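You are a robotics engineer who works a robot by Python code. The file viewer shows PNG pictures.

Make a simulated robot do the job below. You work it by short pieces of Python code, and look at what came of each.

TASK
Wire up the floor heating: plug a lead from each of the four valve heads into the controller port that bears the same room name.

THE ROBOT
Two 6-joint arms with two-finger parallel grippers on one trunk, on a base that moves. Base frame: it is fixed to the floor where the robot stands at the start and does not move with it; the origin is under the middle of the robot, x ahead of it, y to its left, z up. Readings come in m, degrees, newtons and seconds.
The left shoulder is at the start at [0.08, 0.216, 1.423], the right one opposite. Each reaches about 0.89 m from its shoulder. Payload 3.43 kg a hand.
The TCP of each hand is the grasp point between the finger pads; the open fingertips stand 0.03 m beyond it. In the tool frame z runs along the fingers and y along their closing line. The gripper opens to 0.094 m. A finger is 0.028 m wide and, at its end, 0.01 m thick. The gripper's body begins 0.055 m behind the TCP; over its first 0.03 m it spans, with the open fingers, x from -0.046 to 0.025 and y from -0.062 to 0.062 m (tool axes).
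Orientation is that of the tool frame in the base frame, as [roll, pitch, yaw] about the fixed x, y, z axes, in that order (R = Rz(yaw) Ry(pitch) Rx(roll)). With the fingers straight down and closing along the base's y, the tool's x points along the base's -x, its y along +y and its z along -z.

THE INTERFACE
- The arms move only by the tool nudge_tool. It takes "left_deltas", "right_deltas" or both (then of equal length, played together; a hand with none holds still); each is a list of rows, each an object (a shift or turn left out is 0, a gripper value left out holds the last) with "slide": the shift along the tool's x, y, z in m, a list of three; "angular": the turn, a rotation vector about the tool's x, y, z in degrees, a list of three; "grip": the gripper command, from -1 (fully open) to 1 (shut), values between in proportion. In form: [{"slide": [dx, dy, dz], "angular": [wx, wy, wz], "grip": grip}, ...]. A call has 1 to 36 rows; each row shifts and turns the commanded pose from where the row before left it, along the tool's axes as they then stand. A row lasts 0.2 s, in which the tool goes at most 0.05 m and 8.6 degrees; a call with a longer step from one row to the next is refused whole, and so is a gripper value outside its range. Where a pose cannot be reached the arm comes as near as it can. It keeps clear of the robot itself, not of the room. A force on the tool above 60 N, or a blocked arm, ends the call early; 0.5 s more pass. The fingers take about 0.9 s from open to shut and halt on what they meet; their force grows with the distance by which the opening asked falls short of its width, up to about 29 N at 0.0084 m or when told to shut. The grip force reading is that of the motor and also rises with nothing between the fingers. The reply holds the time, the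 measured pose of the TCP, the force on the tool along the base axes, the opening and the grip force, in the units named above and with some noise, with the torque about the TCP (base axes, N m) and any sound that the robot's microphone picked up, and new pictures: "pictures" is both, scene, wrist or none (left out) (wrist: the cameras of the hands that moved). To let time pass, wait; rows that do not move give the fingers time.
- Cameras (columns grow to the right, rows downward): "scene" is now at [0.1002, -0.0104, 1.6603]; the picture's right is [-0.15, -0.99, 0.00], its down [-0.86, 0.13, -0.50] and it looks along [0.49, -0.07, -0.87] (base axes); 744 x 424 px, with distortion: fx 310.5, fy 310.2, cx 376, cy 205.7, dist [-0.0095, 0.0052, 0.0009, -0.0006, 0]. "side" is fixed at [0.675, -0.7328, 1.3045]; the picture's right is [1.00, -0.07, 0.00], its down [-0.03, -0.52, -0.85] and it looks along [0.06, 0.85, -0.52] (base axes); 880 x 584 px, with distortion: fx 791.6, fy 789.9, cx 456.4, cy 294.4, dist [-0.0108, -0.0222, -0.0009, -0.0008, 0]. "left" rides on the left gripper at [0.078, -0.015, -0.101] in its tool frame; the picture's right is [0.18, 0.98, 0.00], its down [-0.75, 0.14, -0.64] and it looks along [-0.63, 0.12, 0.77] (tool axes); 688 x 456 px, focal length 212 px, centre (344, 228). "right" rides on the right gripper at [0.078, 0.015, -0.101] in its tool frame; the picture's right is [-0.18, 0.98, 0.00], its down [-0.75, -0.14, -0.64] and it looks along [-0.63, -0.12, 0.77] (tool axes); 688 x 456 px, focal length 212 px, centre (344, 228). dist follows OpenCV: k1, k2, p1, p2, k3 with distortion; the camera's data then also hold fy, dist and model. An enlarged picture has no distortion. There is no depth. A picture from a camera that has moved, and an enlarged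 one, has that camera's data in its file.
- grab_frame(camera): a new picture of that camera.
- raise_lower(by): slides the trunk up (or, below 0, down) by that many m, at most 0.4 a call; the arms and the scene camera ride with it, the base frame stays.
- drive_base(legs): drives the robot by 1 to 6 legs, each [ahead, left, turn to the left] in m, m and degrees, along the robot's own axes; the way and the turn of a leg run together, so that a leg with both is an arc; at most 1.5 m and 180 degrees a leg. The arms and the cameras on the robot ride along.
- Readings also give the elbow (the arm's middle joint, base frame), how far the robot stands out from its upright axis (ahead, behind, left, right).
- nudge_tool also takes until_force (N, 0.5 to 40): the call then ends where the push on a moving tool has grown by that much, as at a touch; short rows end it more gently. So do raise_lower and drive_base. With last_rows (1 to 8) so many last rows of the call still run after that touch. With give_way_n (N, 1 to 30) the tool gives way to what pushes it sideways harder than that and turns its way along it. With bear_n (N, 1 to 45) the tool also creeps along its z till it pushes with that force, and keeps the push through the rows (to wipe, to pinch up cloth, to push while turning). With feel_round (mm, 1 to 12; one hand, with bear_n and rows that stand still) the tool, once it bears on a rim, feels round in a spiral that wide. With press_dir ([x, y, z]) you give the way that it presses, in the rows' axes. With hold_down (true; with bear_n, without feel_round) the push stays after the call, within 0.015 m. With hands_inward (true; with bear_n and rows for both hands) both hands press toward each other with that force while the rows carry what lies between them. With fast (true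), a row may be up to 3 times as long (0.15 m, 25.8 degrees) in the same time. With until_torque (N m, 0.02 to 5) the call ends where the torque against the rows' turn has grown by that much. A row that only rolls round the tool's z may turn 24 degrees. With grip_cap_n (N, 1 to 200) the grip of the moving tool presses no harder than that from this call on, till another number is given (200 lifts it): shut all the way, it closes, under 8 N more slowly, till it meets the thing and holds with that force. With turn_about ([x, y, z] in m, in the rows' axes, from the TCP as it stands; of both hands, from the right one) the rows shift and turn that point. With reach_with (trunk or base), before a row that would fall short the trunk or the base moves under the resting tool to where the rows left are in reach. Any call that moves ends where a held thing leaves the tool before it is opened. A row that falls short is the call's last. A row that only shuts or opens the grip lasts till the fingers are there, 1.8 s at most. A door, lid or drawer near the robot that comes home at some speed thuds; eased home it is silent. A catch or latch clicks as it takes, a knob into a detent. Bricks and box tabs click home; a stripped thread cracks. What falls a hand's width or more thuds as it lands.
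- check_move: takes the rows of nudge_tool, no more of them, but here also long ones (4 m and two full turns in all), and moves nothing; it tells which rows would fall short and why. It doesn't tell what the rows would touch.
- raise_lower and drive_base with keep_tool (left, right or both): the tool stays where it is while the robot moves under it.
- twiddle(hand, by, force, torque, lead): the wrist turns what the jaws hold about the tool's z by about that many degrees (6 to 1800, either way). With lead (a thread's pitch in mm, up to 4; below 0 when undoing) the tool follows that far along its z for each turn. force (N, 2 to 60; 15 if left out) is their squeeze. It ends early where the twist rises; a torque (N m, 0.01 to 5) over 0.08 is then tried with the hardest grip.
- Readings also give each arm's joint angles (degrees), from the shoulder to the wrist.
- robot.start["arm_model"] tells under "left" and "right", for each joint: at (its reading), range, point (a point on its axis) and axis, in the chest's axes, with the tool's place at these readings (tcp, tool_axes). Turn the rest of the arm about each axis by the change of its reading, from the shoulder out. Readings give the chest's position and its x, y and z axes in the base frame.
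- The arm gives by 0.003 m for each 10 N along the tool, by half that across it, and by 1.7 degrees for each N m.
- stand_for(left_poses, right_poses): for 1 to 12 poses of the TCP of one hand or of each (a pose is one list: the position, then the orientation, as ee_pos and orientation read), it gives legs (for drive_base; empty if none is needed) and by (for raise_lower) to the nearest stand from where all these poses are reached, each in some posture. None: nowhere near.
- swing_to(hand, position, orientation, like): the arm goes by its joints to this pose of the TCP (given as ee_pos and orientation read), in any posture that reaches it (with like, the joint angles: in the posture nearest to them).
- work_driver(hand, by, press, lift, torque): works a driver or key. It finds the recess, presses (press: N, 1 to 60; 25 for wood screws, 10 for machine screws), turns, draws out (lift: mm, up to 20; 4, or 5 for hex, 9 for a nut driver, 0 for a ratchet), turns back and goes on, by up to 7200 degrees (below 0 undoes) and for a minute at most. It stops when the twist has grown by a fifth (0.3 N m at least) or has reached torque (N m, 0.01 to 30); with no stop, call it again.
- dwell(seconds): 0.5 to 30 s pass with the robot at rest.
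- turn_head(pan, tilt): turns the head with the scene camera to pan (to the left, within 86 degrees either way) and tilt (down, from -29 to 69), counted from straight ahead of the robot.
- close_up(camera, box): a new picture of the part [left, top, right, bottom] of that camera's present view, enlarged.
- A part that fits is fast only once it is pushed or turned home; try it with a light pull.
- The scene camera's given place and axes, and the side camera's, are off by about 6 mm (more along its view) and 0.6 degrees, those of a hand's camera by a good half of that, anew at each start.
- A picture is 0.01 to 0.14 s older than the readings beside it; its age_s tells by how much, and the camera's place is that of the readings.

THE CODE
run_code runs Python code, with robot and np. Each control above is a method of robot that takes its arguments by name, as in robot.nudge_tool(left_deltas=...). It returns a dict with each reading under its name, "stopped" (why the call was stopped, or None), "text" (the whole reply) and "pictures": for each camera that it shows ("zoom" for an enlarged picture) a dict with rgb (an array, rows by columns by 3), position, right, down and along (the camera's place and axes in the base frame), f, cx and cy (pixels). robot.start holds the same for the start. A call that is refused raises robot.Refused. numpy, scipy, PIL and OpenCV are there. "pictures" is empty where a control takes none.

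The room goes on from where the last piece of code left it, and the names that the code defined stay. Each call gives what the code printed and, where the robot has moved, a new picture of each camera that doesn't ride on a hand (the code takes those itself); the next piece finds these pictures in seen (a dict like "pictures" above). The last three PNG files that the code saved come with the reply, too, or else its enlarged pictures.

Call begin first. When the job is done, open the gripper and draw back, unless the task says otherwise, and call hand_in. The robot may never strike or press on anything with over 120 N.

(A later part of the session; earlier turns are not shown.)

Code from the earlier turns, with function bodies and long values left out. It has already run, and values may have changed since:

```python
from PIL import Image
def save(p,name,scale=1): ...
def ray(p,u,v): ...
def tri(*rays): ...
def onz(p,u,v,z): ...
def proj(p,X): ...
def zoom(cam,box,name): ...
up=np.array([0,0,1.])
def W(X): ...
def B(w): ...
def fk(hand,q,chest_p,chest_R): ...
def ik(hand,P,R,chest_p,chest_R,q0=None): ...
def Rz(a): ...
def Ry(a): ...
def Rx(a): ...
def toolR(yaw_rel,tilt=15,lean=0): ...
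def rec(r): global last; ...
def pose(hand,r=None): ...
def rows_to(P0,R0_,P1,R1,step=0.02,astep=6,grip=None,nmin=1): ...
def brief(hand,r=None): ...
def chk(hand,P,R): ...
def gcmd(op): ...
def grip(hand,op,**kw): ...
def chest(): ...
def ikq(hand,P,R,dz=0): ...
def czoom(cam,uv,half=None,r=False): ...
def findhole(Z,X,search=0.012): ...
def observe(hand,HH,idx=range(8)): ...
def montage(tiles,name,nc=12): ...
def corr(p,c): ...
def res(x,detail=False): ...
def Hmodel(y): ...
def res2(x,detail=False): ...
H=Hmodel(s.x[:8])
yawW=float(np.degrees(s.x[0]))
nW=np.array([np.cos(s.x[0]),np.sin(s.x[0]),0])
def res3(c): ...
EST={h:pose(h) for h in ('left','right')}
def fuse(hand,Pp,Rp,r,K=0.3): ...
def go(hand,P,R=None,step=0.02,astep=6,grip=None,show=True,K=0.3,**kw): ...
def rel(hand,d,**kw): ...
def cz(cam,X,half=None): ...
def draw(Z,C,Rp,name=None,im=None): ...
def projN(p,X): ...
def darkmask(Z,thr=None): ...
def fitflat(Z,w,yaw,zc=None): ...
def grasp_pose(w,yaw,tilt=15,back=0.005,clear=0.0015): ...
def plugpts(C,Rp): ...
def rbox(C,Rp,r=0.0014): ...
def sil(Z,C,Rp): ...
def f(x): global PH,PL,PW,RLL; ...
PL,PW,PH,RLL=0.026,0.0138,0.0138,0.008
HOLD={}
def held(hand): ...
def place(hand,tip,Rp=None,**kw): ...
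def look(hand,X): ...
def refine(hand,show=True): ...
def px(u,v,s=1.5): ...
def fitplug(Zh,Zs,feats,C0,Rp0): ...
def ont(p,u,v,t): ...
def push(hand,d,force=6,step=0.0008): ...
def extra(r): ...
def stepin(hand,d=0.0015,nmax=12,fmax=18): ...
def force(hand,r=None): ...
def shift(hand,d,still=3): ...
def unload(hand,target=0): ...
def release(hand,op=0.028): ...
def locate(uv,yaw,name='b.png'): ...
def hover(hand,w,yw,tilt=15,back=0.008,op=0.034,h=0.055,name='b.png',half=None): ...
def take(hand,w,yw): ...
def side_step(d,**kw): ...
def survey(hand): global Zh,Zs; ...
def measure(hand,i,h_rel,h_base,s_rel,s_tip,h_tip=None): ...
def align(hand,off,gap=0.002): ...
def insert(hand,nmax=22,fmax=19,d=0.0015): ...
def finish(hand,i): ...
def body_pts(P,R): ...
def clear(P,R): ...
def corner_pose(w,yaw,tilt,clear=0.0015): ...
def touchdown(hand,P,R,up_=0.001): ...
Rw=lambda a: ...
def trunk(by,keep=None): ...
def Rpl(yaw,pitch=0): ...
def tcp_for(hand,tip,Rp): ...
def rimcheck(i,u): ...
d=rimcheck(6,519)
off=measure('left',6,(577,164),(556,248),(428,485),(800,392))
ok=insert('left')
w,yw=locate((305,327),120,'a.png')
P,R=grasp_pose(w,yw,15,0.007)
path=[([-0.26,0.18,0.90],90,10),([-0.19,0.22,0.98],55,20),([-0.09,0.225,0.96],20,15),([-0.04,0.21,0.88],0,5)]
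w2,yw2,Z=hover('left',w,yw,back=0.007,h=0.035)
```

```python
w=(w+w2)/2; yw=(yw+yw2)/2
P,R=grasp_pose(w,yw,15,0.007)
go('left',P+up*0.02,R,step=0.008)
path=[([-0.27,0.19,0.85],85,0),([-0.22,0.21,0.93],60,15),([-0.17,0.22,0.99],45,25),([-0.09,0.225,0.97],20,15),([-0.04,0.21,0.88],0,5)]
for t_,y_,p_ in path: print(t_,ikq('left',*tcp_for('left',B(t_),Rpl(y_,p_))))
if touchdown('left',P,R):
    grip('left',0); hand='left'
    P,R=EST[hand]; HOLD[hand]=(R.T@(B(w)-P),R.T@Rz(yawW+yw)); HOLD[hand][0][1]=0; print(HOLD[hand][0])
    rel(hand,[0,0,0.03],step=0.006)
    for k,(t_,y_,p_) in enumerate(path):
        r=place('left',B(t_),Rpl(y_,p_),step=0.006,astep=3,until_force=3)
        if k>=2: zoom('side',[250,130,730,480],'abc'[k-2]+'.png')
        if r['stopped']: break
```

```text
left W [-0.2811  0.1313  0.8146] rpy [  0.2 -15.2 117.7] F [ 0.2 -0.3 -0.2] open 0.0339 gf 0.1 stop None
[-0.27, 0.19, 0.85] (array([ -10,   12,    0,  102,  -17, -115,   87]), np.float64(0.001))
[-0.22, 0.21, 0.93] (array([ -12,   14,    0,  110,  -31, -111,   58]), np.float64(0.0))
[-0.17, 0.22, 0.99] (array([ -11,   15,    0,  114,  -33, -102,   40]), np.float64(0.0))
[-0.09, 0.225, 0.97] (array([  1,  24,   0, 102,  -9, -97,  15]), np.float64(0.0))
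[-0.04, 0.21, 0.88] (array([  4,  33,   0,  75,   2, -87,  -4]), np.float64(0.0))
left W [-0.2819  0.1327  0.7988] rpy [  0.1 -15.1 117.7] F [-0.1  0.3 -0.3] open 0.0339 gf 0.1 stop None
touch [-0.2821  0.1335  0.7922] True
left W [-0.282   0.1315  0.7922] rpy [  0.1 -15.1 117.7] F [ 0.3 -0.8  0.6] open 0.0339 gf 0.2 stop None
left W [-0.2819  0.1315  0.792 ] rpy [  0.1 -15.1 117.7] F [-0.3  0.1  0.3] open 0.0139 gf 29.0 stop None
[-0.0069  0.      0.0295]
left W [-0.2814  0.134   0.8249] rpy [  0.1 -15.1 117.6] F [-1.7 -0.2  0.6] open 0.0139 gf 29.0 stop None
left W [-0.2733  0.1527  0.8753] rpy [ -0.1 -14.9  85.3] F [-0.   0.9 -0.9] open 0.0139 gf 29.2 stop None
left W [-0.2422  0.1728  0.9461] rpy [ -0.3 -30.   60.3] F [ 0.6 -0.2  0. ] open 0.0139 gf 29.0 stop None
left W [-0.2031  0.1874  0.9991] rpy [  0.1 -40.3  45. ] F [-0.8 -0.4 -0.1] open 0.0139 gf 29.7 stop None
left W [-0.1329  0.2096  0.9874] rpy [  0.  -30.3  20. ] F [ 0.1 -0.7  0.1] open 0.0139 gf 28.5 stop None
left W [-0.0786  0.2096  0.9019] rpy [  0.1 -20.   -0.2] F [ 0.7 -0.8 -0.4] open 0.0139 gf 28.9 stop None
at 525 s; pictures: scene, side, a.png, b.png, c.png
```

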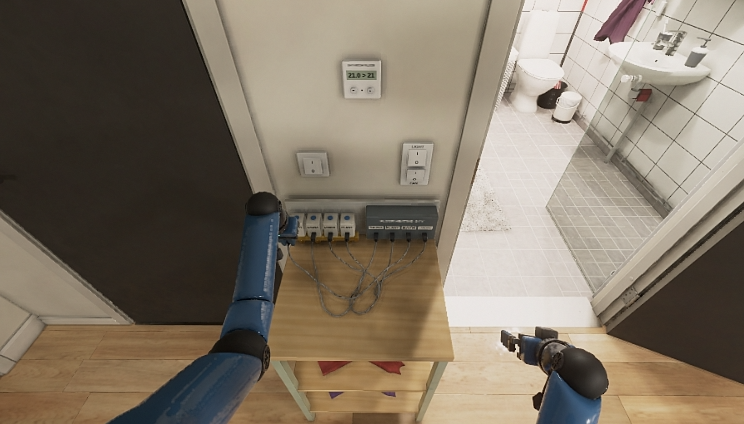

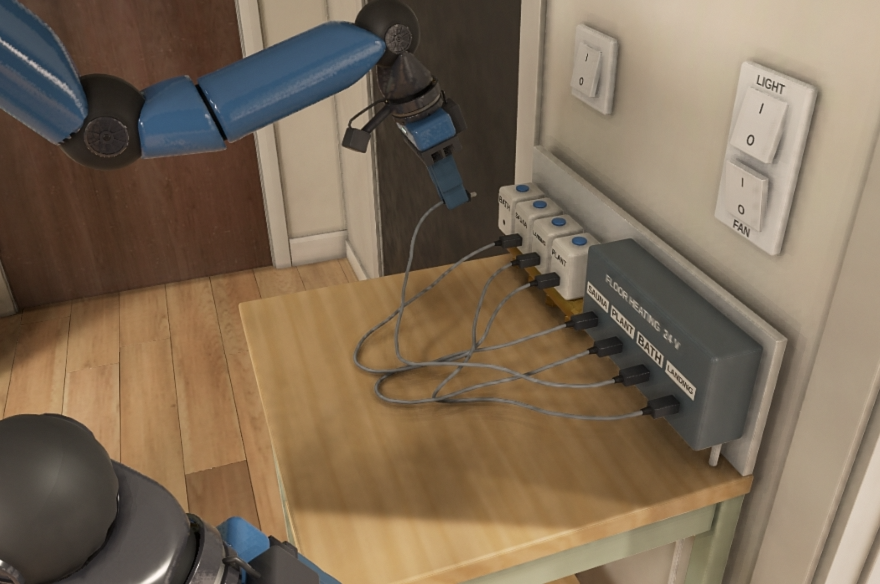

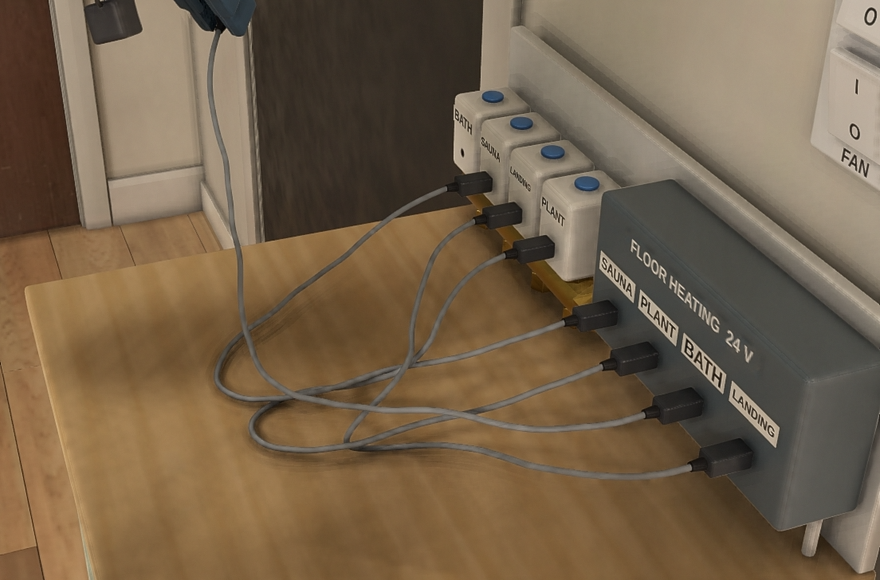

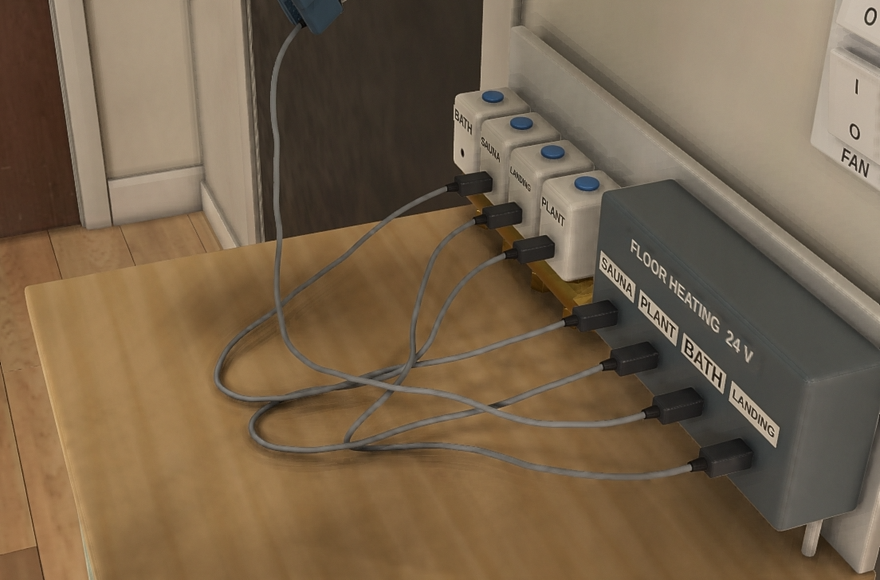

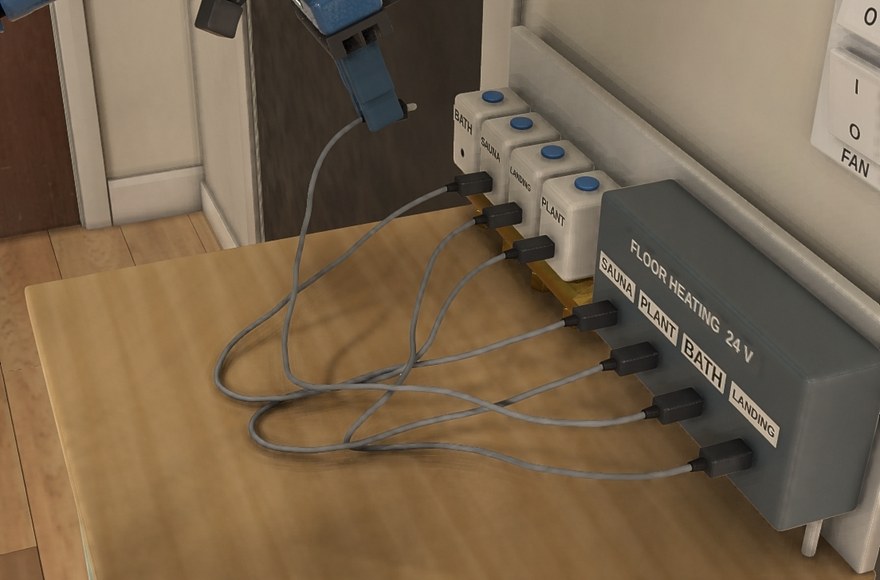

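```python
place('left',H[0]-nW*0.022,step=0.008,astep=3)
place('left',H[0]-nW*0.005,step=0.006)
survey('left')
```

```text
left W [-0.0583  0.2066  0.8576] rpy [ -0.2 -15.   -0.1] F [0.9 0.3 0.3] open 0.0139 gf 28.9 stop None
left W [-0.0425  0.2074  0.8596] rpy [ -0.2 -15.   -0.1] F [0.5 1.3 0.5] open 0.0139 gf 28.7 stop None
holes [] corr [0. 0. 0.] [0. 0. 0.] res []
at 527 s; pictures: scene, side, b.png, a.png
```

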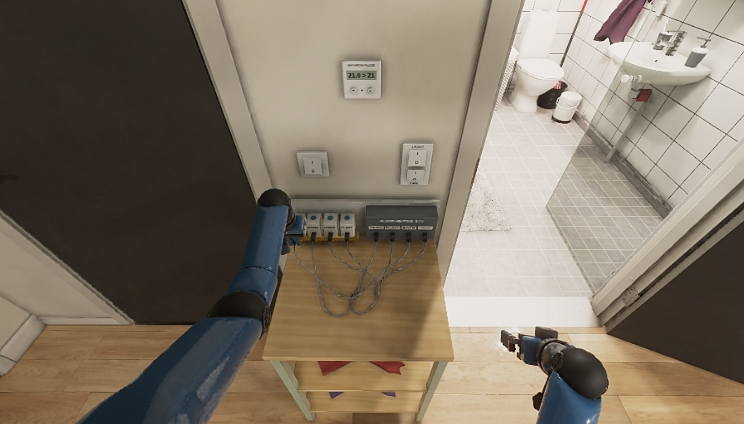

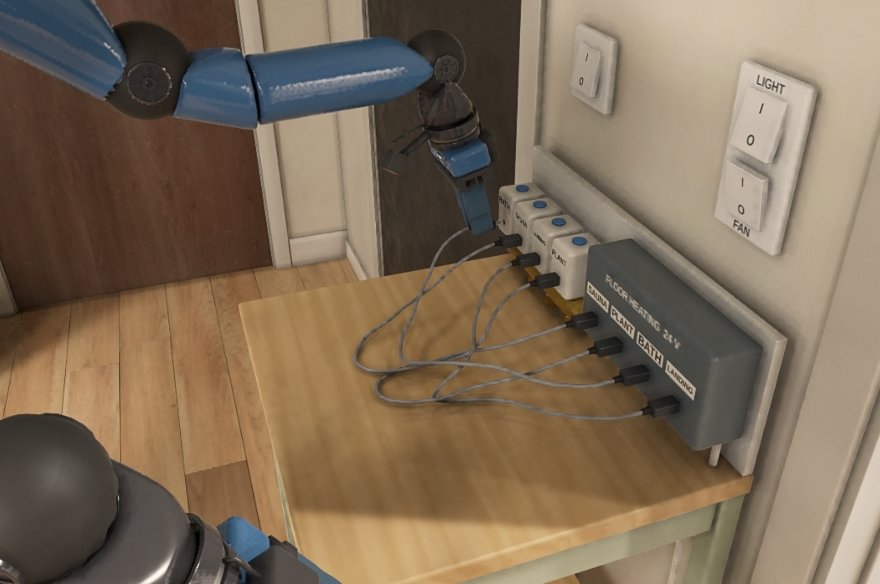

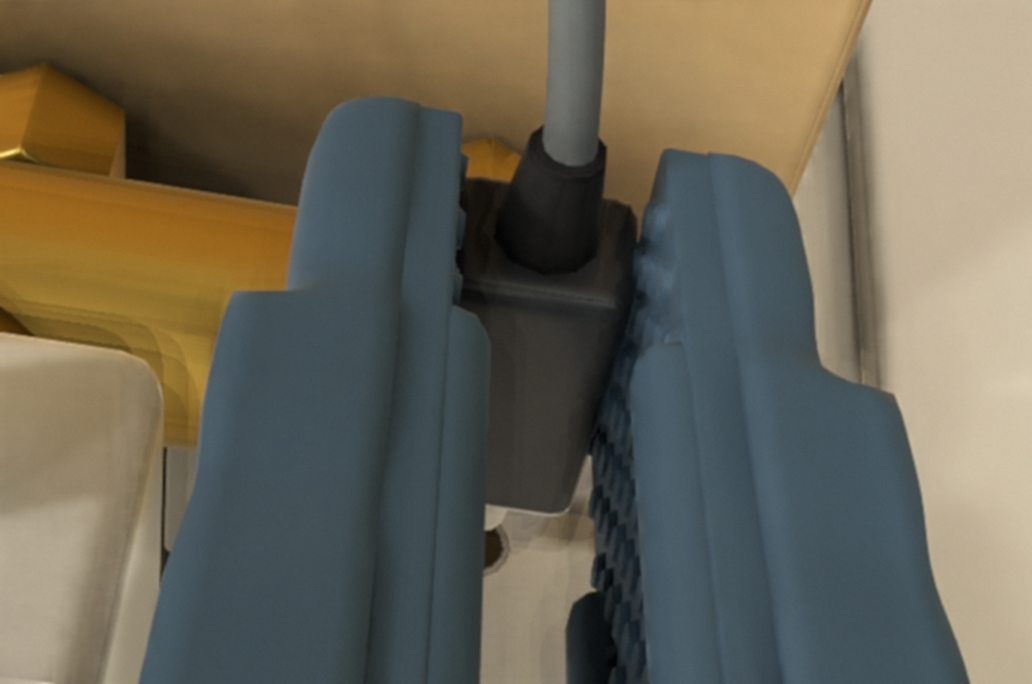

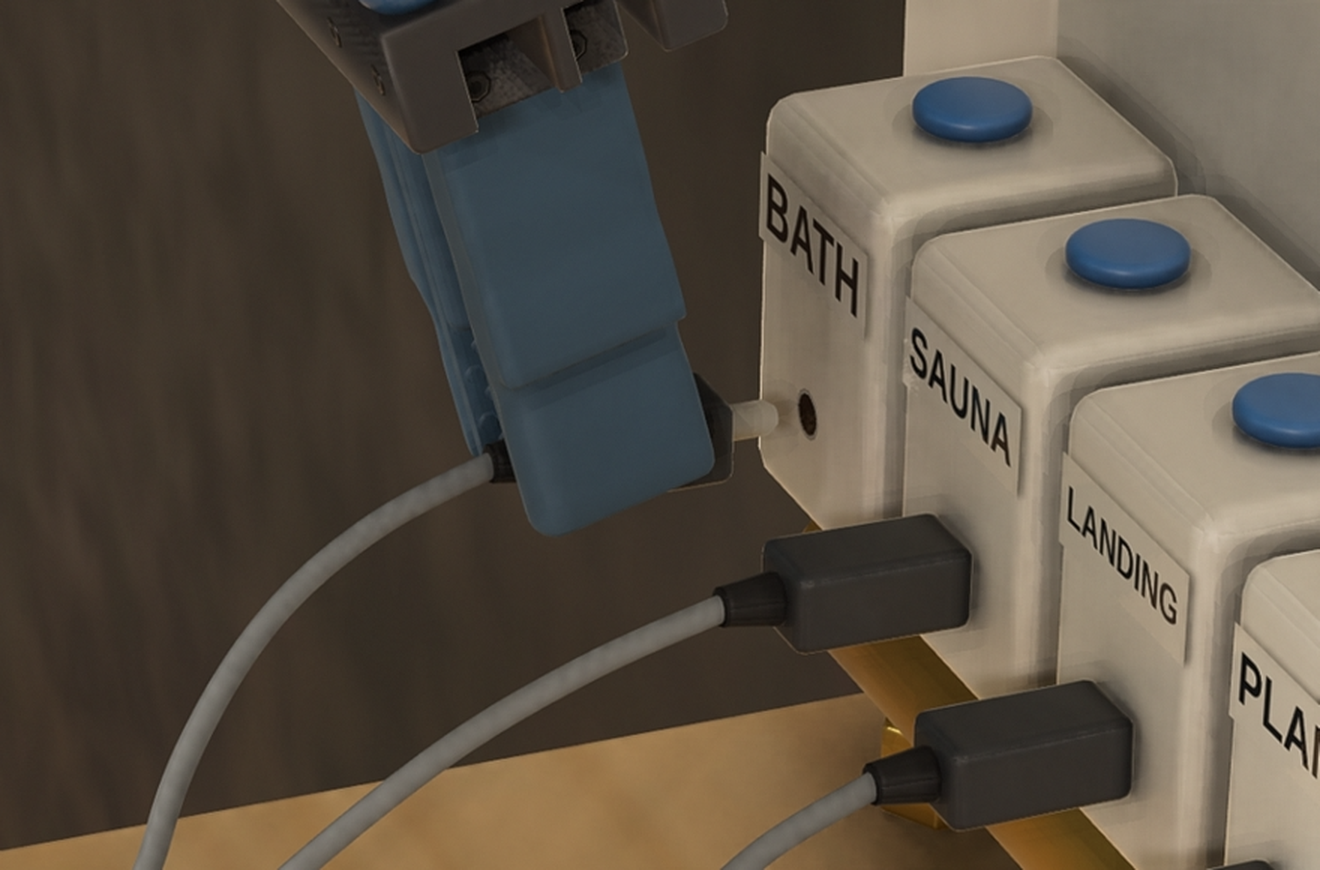

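```python
d=rimcheck(0,510)
off=measure('left',0,(568,151),(547,235),(491,463),(776,417))
off[1]-=d; off[2]+=d*0.55; print(off*1000)
align('left',off)
ok=insert('left')
if ok:
    finish('left',0)
    go('left',B([-0.30,0.36,0.98]),toolR(10,35),grip=-1)
    zoom('side',[330,170,720,460],'b.png'); zoom('scene',[275,195,455,330],'c.png');
else: save(cz('side',H[0]-nW*0.015),'a.png')
```

```text
rim pred 507.28016970151805 seen 510 mm 0.2565069019364849
res [-0.01  0.06  0.02 -0.27  0.17 -0.12 -0.04 -0.04] shift [-0.854  -0.2744  0.4744] pitch,yaw [ 0.2692 -0.1258] tip-hole mm [-5.1728  0.0275  0.4698]
  by side [-5.13    0.0275  0.4152]
[-5.13   -0.229   0.5563]
left W [-0.0412  0.2077  0.8591] rpy [ -0.2 -15.   -0.1] F [ 0.8 -0.5  0.1] open 0.0139 gf 28.9 stop None
   [-0.0392  0.2062  0.8584] [-0.3 -0.1 -0.5] []
   [-0.0376  0.2075  0.8583] [0.1 1.3 0. ] []
   [-0.0371  0.2074  0.8584] [-1.5  2.6 -1.2] []
   [-0.0363  0.2065  0.8586] [-2.   1.8  0.7] []
   [-0.035   0.2069  0.8586] [-4.2  0.1  0.3] []
   [-0.0347  0.2069  0.8586] [-5.4  0.5  0.4] []
   [-0.0348  0.2066  0.8595] [-5.9  0.5  0.8] []
   [-0.0333  0.207   0.8593] [-9.4  1.2  1. ] []
   [-0.0318  0.2072  0.8583] [-10.7   1.    3.4] []
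   [-0.0291  0.2078  0.8585] [-8.5  2.4  3. ] ['heard: snap']
   [-0.0278  0.2072  0.859 ] [-8.1  1.4  3.5] []
   [-0.0275  0.2072  0.8591] [-12.5   1.3   3.8] []
   [-0.0274  0.2073  0.8592] [-14.5  -0.5   1.9] []
   [-0.0273  0.2073  0.8593] [-18.9  -0.7   2.6] []
   [-0.0273  0.2073  0.8593] [-21.8   0.5   5.6] []
snap True went 0.013914095491315455
   [-0.0275  0.2073  0.8591] [-12.1   0.    3.9] []
   [-0.0276  0.2072  0.8589] [-3.1  1.7  0.6] []
   [-0.0278  0.2072  0.8587] [1.3 2.2 0.2] []
   [-0.0278  0.2072  0.8587] [1.5 2.4 1.3] []
   [-0.0279  0.2071  0.8586] [3.5 2.3 0. ] []
   [-0.0279  0.2073  0.8587] [ 2.4 -0.2  1. ] []
left W [-0.0293  0.2065  0.858 ] rpy [ -0.1 -15.1  -0. ] F [ 0.2 -0.2  0.4] open 0.0279 gf 0.3 stop None
left W [-0.0354  0.2089  0.8829] rpy [ -0.1 -15.1  -0. ] F [ 0.5 -0.1  0.2] open 0.0279 gf 0.0 stop None
left W [-0.0776  0.2079  0.9034] rpy [ -0.1 -15.2  -0. ] F [ 0.3  0.2 -0.3] open 0.0279 gf 0.1 stop None
left W [-0.2989  0.3596  0.9826] rpy [  0.3 -35.    9.6] F [-0.3 -0.2 -0.6] open 0.0939 gf 0.1 stop None
at 558 s; pictures: scene, side, a.png, b.png, c.png
```

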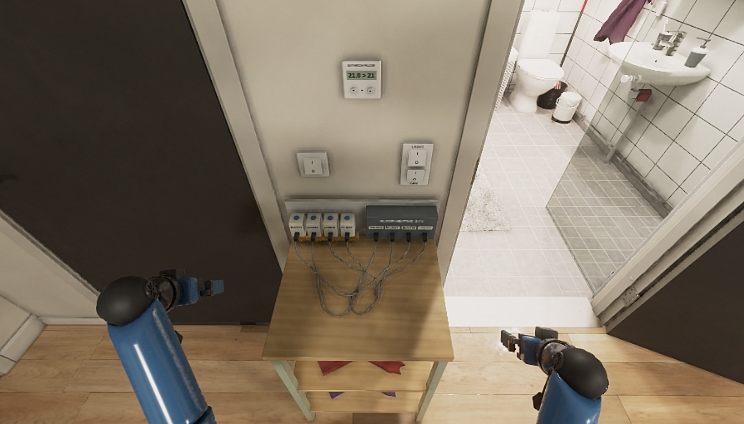

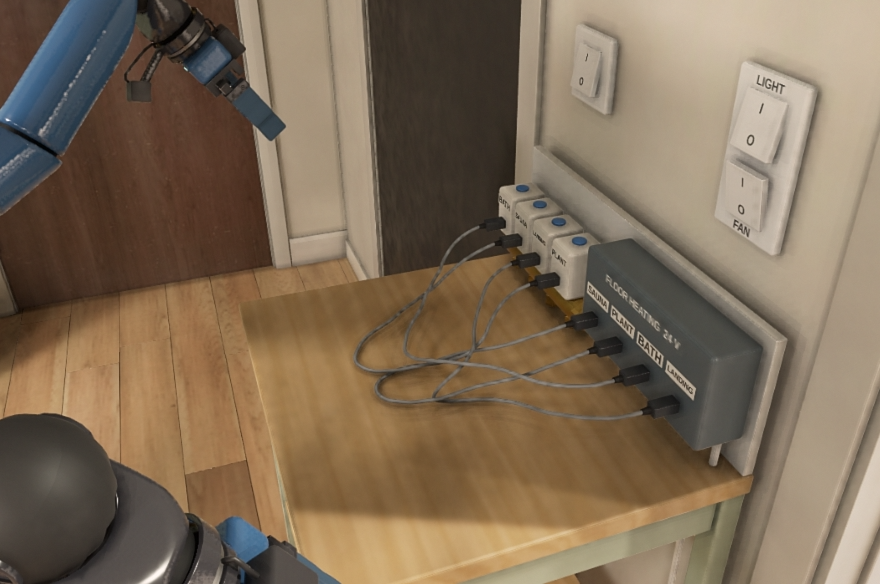

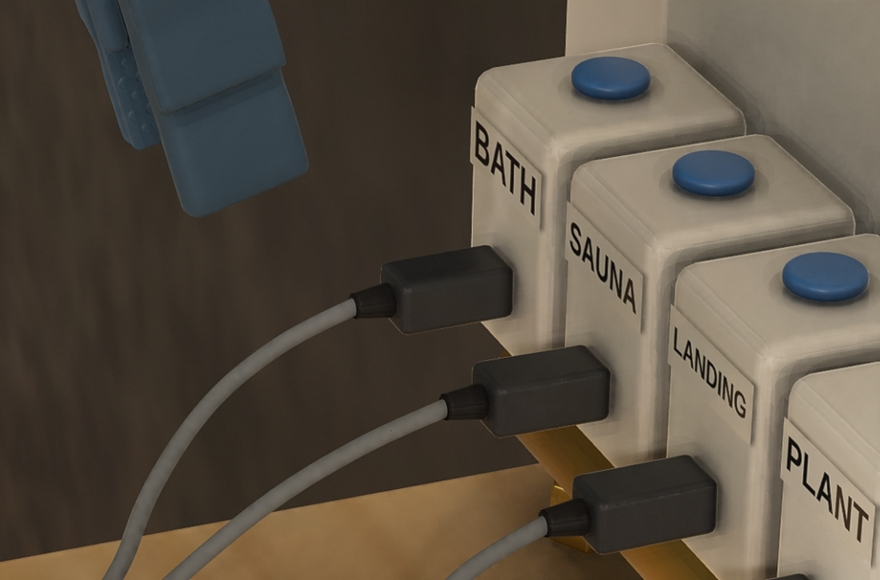

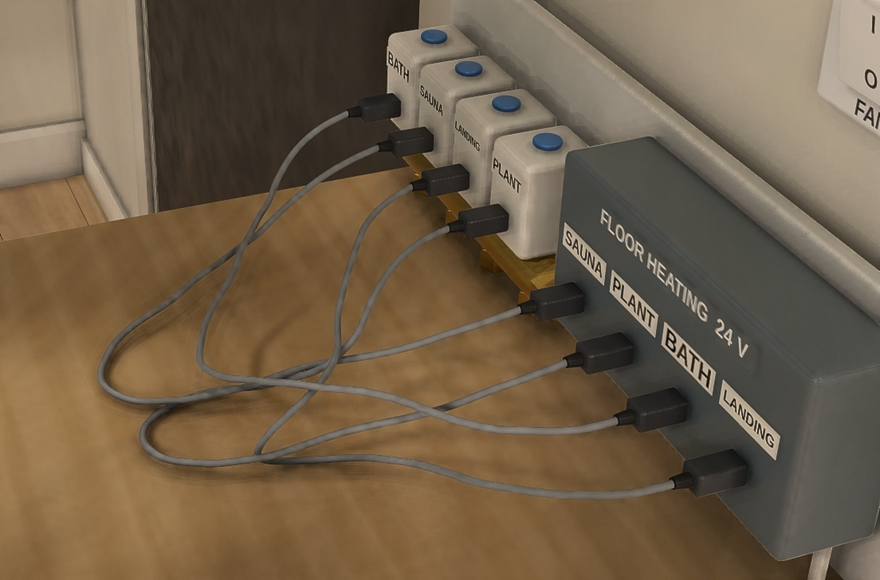

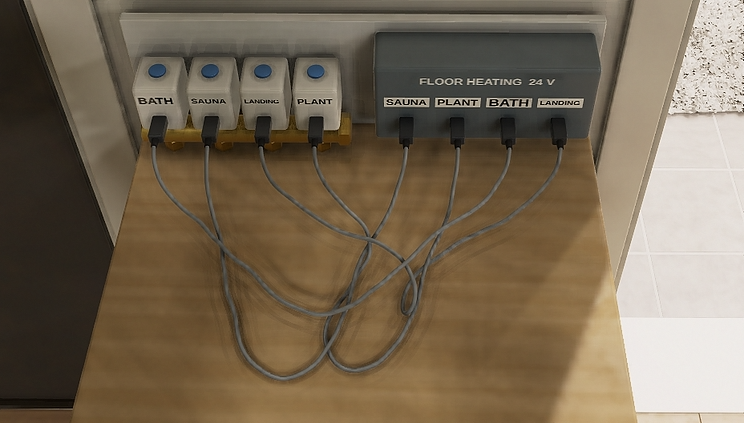

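```python
r=rec(robot.dwell(seconds=8)); print(extra(r)); brief('left'); brief('right')
tiles=[]
for i in range(8):
    Z=cz('side',H[i]-nW*0.015); im=draw(Z,H[i]-nW*PL/2,Rz(yawW)); u,v=np.round(proj(Z,H[i]-nW*0.014)).astype(int)
    tiles.append(im[v-110:v+110,u-150:u+150])
montage(tiles,'a.png',4)
a=robot.start['pictures']['side']['rgb'][10:270,540:840]; b=robot.grab_frame(camera='side')['pictures']['side']['rgb'][10:270,540:840]
Image.fromarray(np.hstack([a,b])).resize((1200,520),Image.LANCZOS).save('b.png')
zoom('scene',[285,225,440,325],'c.png');
```

```text
[]
left W [-0.2987  0.3595  0.9822] rpy [  0.4 -35.    9.6] F [-0.  -0.1  0. ] open 0.0939 gf 0.1 stop None
right W [-0.3691 -0.4015  0.8835] rpy [ -0.  -34.8 -10.1] F [-0.  -0.1 -0.3] open 0.094 gf 0.0 stop None
at 566 s; pictures: scene, side, a.png, b.png, c.png
```

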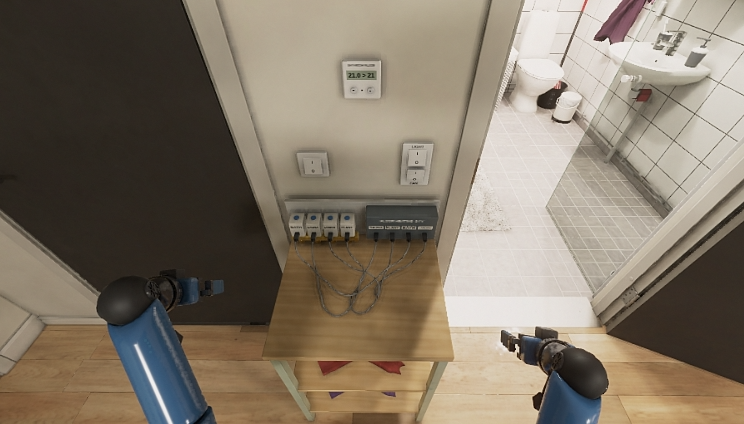

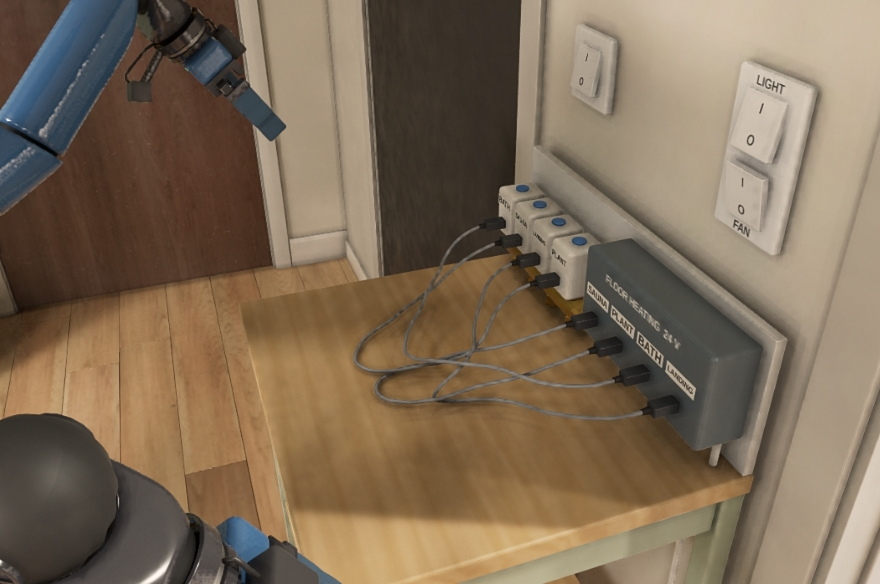

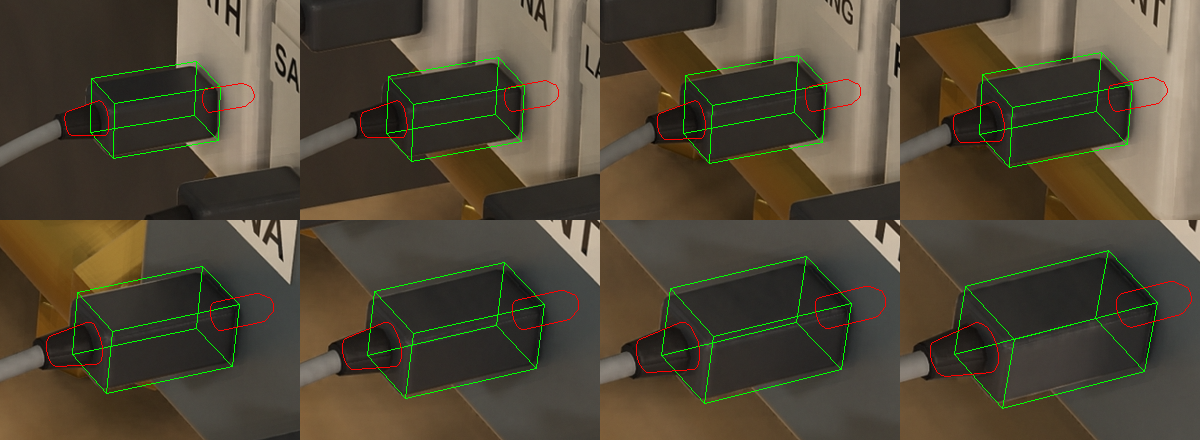

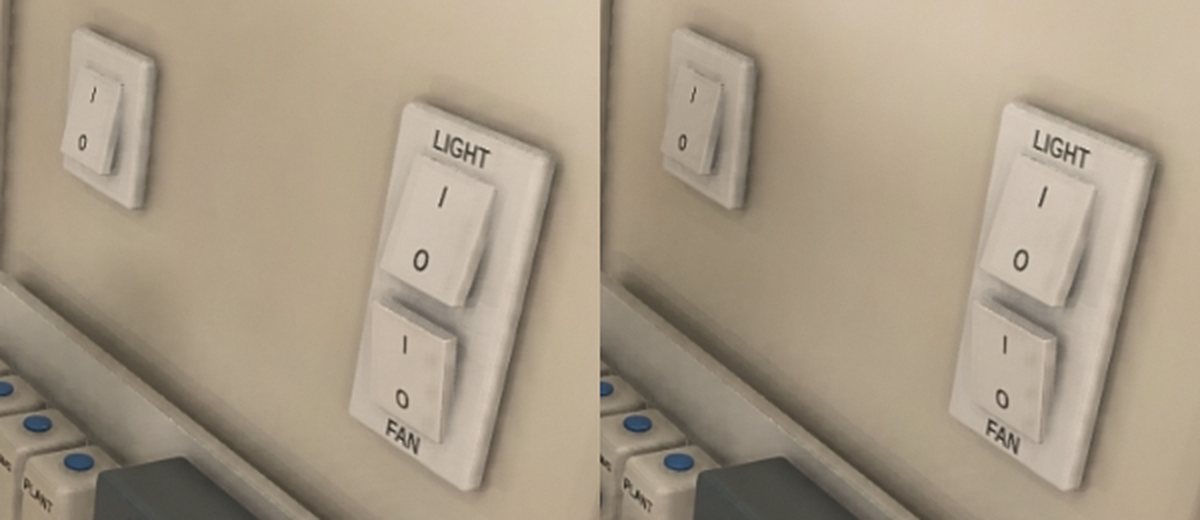

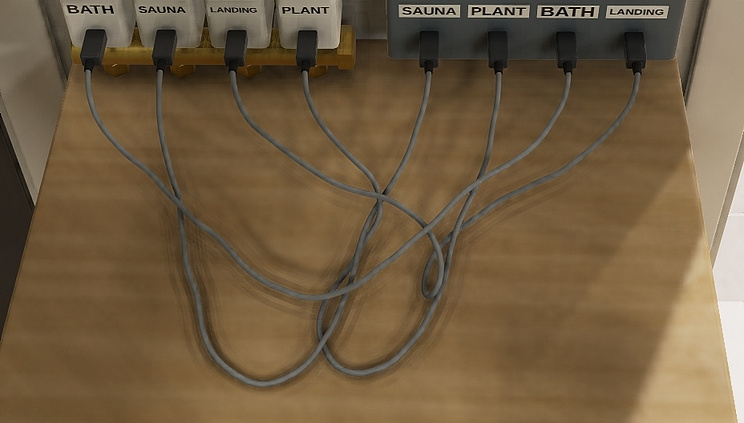

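Request:
hand_in()

```text
Handed in.
```

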